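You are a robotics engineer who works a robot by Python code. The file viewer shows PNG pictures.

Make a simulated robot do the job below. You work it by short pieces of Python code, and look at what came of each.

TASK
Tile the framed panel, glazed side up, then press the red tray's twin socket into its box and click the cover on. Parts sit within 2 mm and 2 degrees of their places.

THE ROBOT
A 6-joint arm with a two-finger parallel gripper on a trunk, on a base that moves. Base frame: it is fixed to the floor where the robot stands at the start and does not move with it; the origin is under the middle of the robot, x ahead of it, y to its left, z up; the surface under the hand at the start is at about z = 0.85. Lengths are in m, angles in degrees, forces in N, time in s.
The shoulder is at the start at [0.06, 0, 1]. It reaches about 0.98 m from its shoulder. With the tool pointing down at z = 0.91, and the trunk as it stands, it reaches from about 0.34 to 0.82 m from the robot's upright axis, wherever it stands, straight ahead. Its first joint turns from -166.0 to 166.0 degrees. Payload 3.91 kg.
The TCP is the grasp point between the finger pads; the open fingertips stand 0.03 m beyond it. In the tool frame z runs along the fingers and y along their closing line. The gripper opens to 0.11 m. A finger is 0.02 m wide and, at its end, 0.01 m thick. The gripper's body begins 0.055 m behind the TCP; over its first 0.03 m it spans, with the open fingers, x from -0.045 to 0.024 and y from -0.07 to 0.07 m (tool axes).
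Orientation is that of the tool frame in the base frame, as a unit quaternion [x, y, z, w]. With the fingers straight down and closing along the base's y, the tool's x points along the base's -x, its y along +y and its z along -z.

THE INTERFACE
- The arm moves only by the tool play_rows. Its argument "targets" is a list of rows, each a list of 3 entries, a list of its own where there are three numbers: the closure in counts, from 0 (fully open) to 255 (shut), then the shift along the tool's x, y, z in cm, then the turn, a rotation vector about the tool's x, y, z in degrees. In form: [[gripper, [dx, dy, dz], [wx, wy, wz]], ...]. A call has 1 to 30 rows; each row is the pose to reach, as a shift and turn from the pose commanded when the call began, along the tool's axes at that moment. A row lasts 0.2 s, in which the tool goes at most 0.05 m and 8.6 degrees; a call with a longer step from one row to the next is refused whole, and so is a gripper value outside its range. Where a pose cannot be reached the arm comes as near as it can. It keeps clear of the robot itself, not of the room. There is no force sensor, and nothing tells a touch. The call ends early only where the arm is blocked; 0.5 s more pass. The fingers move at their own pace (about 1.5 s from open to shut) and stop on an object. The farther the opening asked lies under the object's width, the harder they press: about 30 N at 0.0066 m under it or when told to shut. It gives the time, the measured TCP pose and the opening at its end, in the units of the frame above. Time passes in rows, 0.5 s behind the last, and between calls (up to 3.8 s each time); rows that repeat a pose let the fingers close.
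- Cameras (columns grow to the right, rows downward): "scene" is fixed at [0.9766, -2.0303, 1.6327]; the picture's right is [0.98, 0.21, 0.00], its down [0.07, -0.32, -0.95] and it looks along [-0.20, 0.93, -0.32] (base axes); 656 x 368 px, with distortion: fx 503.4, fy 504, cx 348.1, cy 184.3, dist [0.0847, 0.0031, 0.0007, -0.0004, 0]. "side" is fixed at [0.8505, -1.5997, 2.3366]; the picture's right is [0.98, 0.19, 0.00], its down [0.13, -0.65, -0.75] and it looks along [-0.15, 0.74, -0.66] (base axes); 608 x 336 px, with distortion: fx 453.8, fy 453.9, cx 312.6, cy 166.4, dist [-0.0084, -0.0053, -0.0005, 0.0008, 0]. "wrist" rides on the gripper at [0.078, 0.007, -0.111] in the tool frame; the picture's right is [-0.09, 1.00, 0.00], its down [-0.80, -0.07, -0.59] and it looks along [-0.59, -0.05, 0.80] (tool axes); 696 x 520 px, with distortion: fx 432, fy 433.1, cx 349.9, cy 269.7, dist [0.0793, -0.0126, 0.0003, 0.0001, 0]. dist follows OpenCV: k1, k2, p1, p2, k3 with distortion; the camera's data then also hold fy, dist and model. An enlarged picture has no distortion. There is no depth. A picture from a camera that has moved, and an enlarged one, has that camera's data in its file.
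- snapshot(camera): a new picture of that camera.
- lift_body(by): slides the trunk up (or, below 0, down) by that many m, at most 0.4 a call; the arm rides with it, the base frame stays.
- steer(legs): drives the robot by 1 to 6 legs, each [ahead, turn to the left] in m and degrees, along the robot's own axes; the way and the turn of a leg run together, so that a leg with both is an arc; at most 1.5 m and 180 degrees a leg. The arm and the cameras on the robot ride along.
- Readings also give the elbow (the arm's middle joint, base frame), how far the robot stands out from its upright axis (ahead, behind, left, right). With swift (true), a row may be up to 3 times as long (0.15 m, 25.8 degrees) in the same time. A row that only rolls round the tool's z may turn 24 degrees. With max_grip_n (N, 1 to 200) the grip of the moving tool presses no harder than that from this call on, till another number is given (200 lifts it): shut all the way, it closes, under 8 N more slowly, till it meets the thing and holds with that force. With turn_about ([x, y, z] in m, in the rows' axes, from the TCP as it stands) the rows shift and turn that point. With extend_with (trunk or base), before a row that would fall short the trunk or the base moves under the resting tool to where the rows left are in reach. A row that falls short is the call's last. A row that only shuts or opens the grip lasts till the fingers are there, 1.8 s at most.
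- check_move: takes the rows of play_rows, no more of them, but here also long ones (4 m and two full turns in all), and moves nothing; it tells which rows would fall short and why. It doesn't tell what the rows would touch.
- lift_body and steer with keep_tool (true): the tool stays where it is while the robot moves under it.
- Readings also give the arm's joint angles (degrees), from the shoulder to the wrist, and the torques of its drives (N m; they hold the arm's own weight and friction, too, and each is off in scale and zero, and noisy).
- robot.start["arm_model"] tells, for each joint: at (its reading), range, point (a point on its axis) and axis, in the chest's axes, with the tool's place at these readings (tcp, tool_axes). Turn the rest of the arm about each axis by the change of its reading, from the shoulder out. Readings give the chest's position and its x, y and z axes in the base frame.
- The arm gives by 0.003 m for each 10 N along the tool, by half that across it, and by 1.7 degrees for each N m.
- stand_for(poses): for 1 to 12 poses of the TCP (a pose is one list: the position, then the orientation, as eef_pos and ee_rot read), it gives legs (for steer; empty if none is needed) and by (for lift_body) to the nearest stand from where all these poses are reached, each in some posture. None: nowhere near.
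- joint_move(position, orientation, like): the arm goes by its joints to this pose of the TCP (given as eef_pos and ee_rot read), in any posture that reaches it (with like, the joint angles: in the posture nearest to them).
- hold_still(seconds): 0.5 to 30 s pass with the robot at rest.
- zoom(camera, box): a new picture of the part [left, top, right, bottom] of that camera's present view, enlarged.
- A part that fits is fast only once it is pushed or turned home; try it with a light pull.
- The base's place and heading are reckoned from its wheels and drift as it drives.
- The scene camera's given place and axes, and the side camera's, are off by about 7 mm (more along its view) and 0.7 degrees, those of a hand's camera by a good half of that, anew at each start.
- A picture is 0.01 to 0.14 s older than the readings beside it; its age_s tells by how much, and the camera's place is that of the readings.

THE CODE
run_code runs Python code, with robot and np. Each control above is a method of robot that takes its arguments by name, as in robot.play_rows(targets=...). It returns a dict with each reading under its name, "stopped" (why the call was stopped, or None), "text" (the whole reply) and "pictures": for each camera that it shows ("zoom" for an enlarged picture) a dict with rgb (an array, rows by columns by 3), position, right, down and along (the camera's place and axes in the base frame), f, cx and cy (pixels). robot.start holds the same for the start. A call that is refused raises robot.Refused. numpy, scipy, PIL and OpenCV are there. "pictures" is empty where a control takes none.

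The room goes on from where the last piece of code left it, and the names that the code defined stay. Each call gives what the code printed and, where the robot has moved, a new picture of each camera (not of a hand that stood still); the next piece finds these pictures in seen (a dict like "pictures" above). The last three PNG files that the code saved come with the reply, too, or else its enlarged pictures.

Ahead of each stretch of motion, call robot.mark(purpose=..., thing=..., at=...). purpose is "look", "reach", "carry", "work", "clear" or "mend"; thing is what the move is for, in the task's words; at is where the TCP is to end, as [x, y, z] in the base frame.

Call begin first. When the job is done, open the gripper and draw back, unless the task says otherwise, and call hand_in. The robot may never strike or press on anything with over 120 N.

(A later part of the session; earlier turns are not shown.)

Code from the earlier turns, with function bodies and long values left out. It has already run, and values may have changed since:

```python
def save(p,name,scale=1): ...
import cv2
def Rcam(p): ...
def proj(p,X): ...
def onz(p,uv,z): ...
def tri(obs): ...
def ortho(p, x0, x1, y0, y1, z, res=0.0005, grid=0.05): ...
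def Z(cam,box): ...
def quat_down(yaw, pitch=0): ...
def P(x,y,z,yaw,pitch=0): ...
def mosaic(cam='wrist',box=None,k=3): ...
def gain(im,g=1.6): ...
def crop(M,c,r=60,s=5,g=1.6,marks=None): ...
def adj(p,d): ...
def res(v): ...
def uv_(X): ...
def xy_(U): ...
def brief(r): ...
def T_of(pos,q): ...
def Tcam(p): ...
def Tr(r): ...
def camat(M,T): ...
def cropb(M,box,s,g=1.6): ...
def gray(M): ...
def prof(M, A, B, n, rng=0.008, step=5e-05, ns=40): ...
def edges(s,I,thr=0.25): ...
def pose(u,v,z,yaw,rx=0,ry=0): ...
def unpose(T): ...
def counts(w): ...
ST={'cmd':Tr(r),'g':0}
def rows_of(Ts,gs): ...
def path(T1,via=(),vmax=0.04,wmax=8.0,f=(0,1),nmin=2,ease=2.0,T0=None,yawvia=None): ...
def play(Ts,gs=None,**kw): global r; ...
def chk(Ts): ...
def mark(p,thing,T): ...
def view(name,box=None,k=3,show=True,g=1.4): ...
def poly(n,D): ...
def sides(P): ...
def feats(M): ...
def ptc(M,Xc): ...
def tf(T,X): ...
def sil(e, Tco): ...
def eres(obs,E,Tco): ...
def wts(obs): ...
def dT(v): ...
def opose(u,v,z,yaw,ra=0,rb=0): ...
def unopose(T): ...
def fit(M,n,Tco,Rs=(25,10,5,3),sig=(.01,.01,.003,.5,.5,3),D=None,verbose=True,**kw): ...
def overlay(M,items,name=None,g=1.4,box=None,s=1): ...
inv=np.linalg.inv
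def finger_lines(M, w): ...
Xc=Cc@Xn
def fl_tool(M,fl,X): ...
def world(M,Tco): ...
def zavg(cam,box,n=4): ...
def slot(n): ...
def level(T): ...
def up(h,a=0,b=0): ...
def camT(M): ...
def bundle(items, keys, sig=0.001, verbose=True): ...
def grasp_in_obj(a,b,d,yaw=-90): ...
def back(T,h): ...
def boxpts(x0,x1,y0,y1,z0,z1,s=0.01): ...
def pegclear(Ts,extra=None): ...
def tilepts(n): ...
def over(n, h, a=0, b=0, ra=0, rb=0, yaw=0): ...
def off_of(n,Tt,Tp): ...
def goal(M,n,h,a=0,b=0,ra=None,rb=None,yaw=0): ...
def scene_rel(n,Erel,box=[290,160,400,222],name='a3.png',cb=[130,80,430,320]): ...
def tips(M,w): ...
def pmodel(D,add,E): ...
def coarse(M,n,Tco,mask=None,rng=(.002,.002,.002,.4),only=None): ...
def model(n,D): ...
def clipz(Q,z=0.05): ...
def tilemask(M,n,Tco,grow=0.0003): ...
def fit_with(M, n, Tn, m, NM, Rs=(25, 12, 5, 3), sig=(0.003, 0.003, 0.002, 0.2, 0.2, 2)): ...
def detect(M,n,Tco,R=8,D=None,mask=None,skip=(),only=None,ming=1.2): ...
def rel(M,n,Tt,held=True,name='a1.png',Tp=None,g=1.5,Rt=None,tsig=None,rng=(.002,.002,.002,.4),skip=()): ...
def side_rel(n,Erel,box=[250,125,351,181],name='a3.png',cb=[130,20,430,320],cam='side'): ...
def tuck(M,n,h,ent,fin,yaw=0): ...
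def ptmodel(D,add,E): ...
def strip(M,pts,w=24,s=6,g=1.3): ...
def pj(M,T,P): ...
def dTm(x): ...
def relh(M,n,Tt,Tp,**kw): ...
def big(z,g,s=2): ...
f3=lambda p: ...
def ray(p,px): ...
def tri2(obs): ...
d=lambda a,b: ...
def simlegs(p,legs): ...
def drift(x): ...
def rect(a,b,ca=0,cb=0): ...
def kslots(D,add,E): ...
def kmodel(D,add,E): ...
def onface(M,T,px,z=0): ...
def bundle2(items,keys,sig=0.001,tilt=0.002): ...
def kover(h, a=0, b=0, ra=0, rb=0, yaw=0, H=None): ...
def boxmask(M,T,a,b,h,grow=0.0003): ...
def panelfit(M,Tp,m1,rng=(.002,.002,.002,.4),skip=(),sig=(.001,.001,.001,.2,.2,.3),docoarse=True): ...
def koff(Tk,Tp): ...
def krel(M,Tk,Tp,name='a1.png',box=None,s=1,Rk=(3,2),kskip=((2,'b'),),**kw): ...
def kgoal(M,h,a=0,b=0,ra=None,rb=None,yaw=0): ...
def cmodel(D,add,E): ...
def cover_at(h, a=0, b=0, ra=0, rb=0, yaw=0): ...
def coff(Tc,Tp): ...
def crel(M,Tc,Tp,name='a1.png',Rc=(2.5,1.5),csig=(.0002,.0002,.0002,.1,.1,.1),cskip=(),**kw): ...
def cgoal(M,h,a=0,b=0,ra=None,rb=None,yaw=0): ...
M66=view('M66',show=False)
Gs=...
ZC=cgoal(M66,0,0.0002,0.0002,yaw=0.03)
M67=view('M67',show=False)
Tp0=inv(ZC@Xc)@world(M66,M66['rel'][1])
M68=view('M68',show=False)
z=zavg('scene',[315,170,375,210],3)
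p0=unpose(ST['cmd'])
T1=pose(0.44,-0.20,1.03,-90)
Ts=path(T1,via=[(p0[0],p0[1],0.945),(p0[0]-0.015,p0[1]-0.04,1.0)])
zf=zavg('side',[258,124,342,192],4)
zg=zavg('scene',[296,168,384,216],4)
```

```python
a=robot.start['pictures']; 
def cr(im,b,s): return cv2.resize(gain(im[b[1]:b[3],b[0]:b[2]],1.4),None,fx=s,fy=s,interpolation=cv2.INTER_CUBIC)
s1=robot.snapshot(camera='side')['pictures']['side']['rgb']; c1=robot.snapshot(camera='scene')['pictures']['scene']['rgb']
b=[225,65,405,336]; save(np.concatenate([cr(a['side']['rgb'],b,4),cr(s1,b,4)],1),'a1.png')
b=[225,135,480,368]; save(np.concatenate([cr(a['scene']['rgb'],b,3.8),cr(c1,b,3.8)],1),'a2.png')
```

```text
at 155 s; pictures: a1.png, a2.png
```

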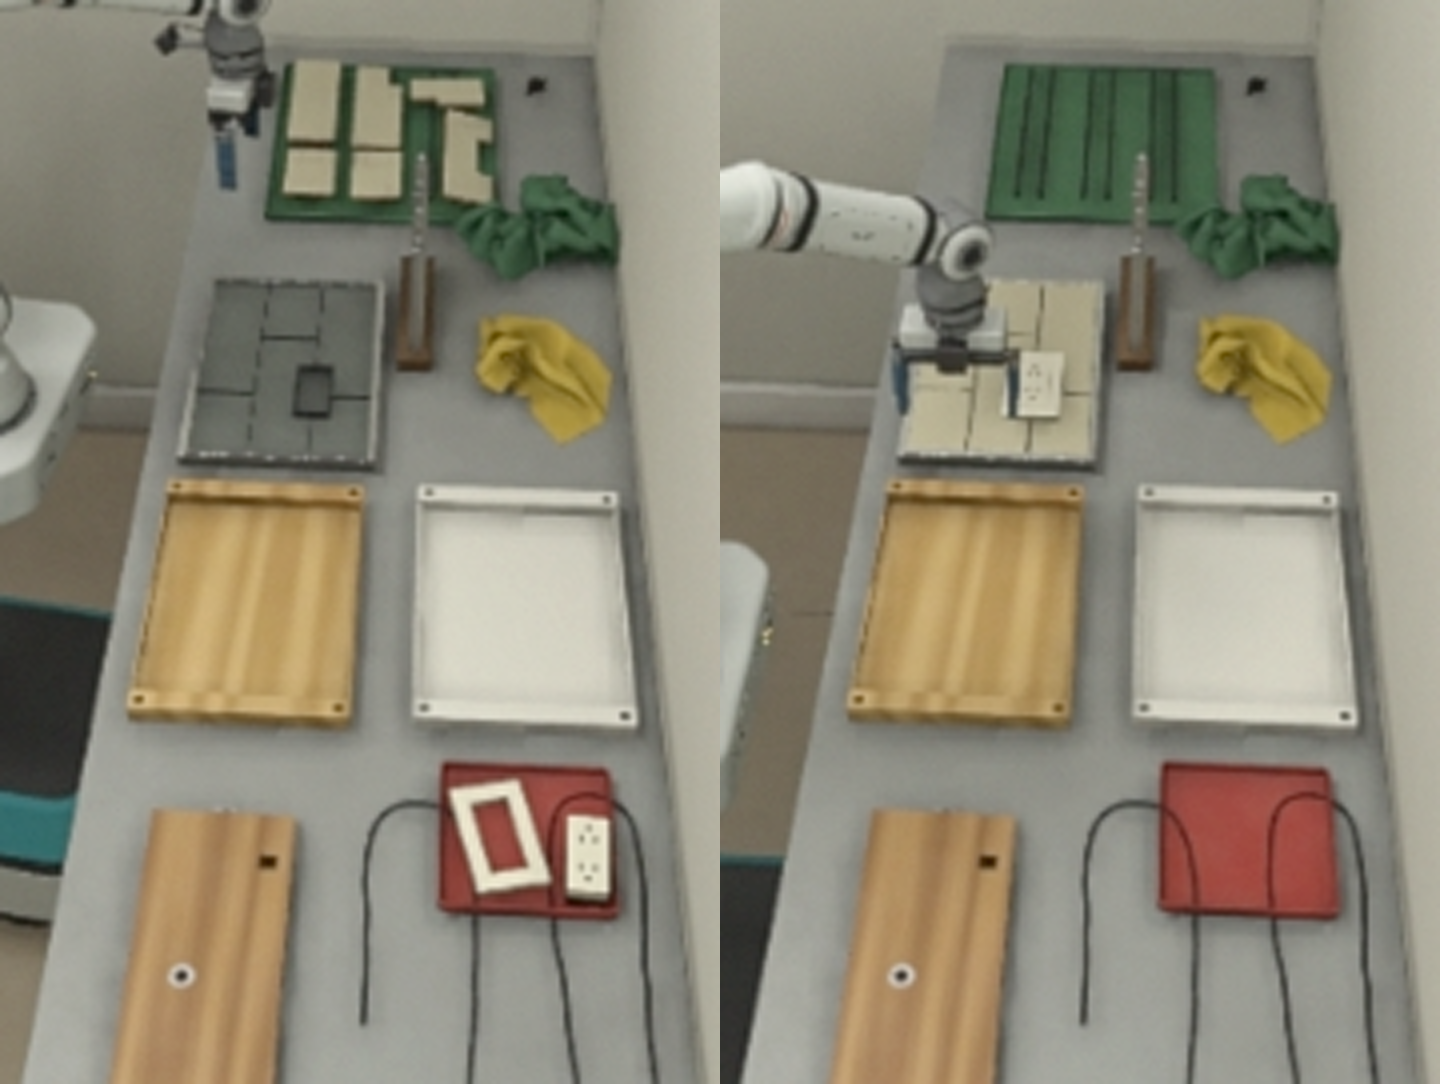

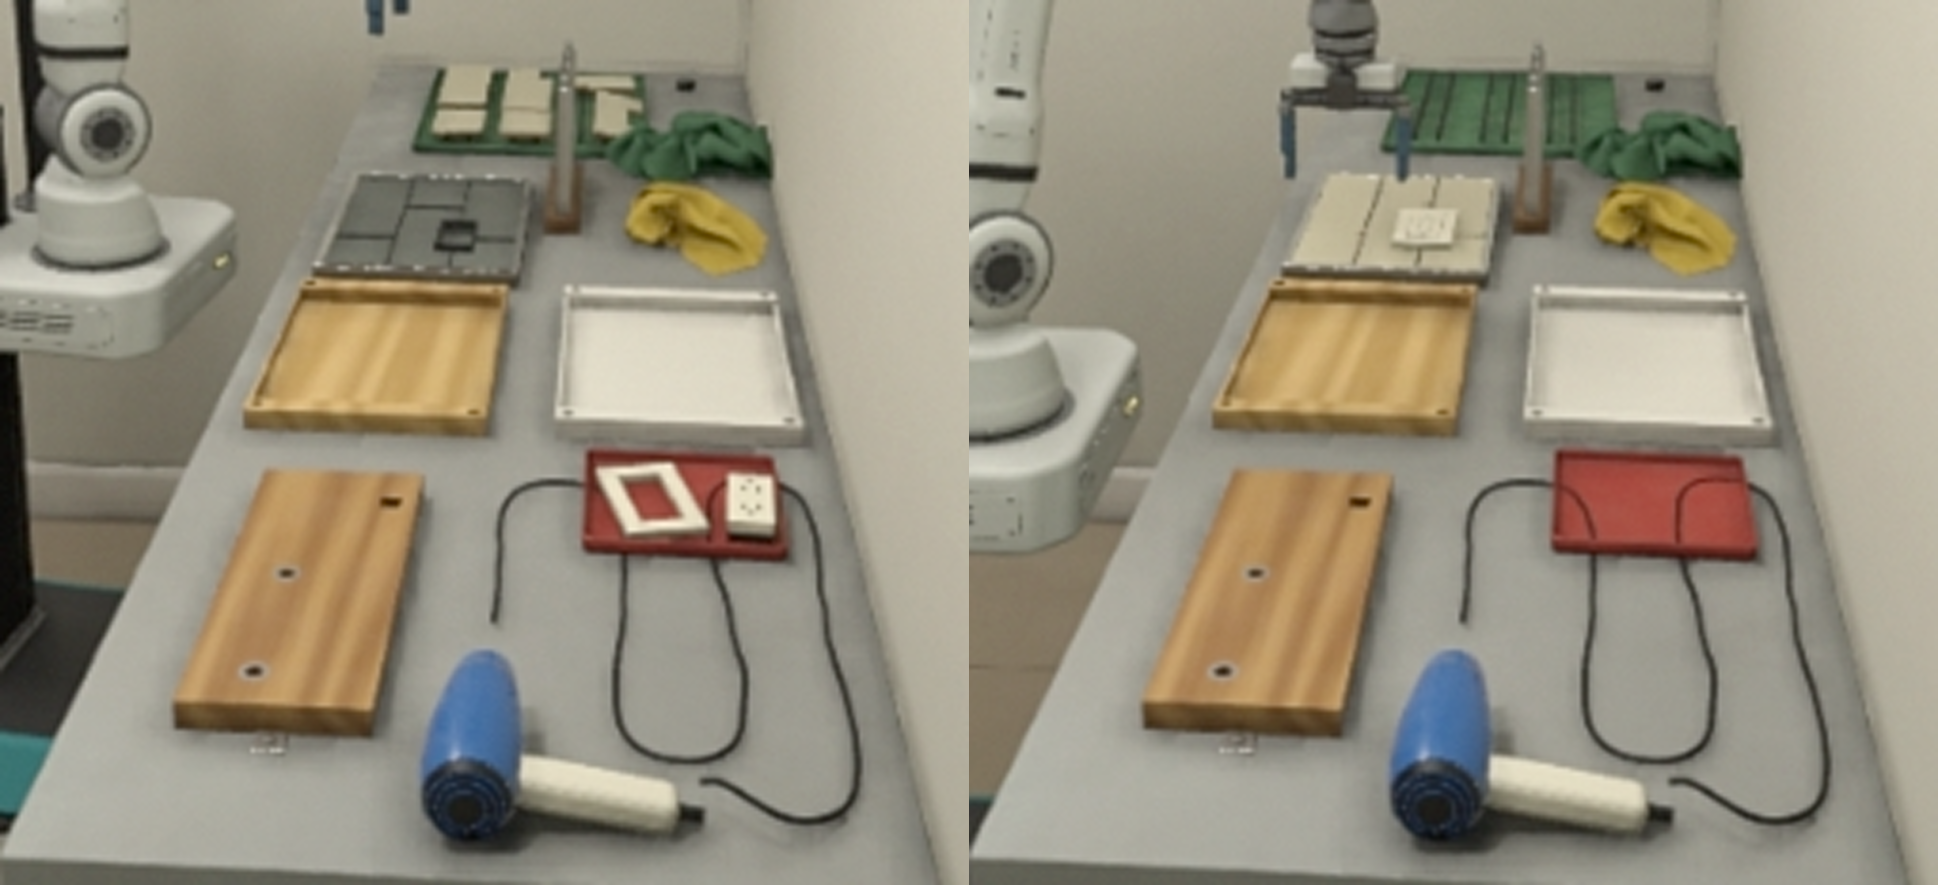

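Request:
hand_in()

```text
Handed in.
```

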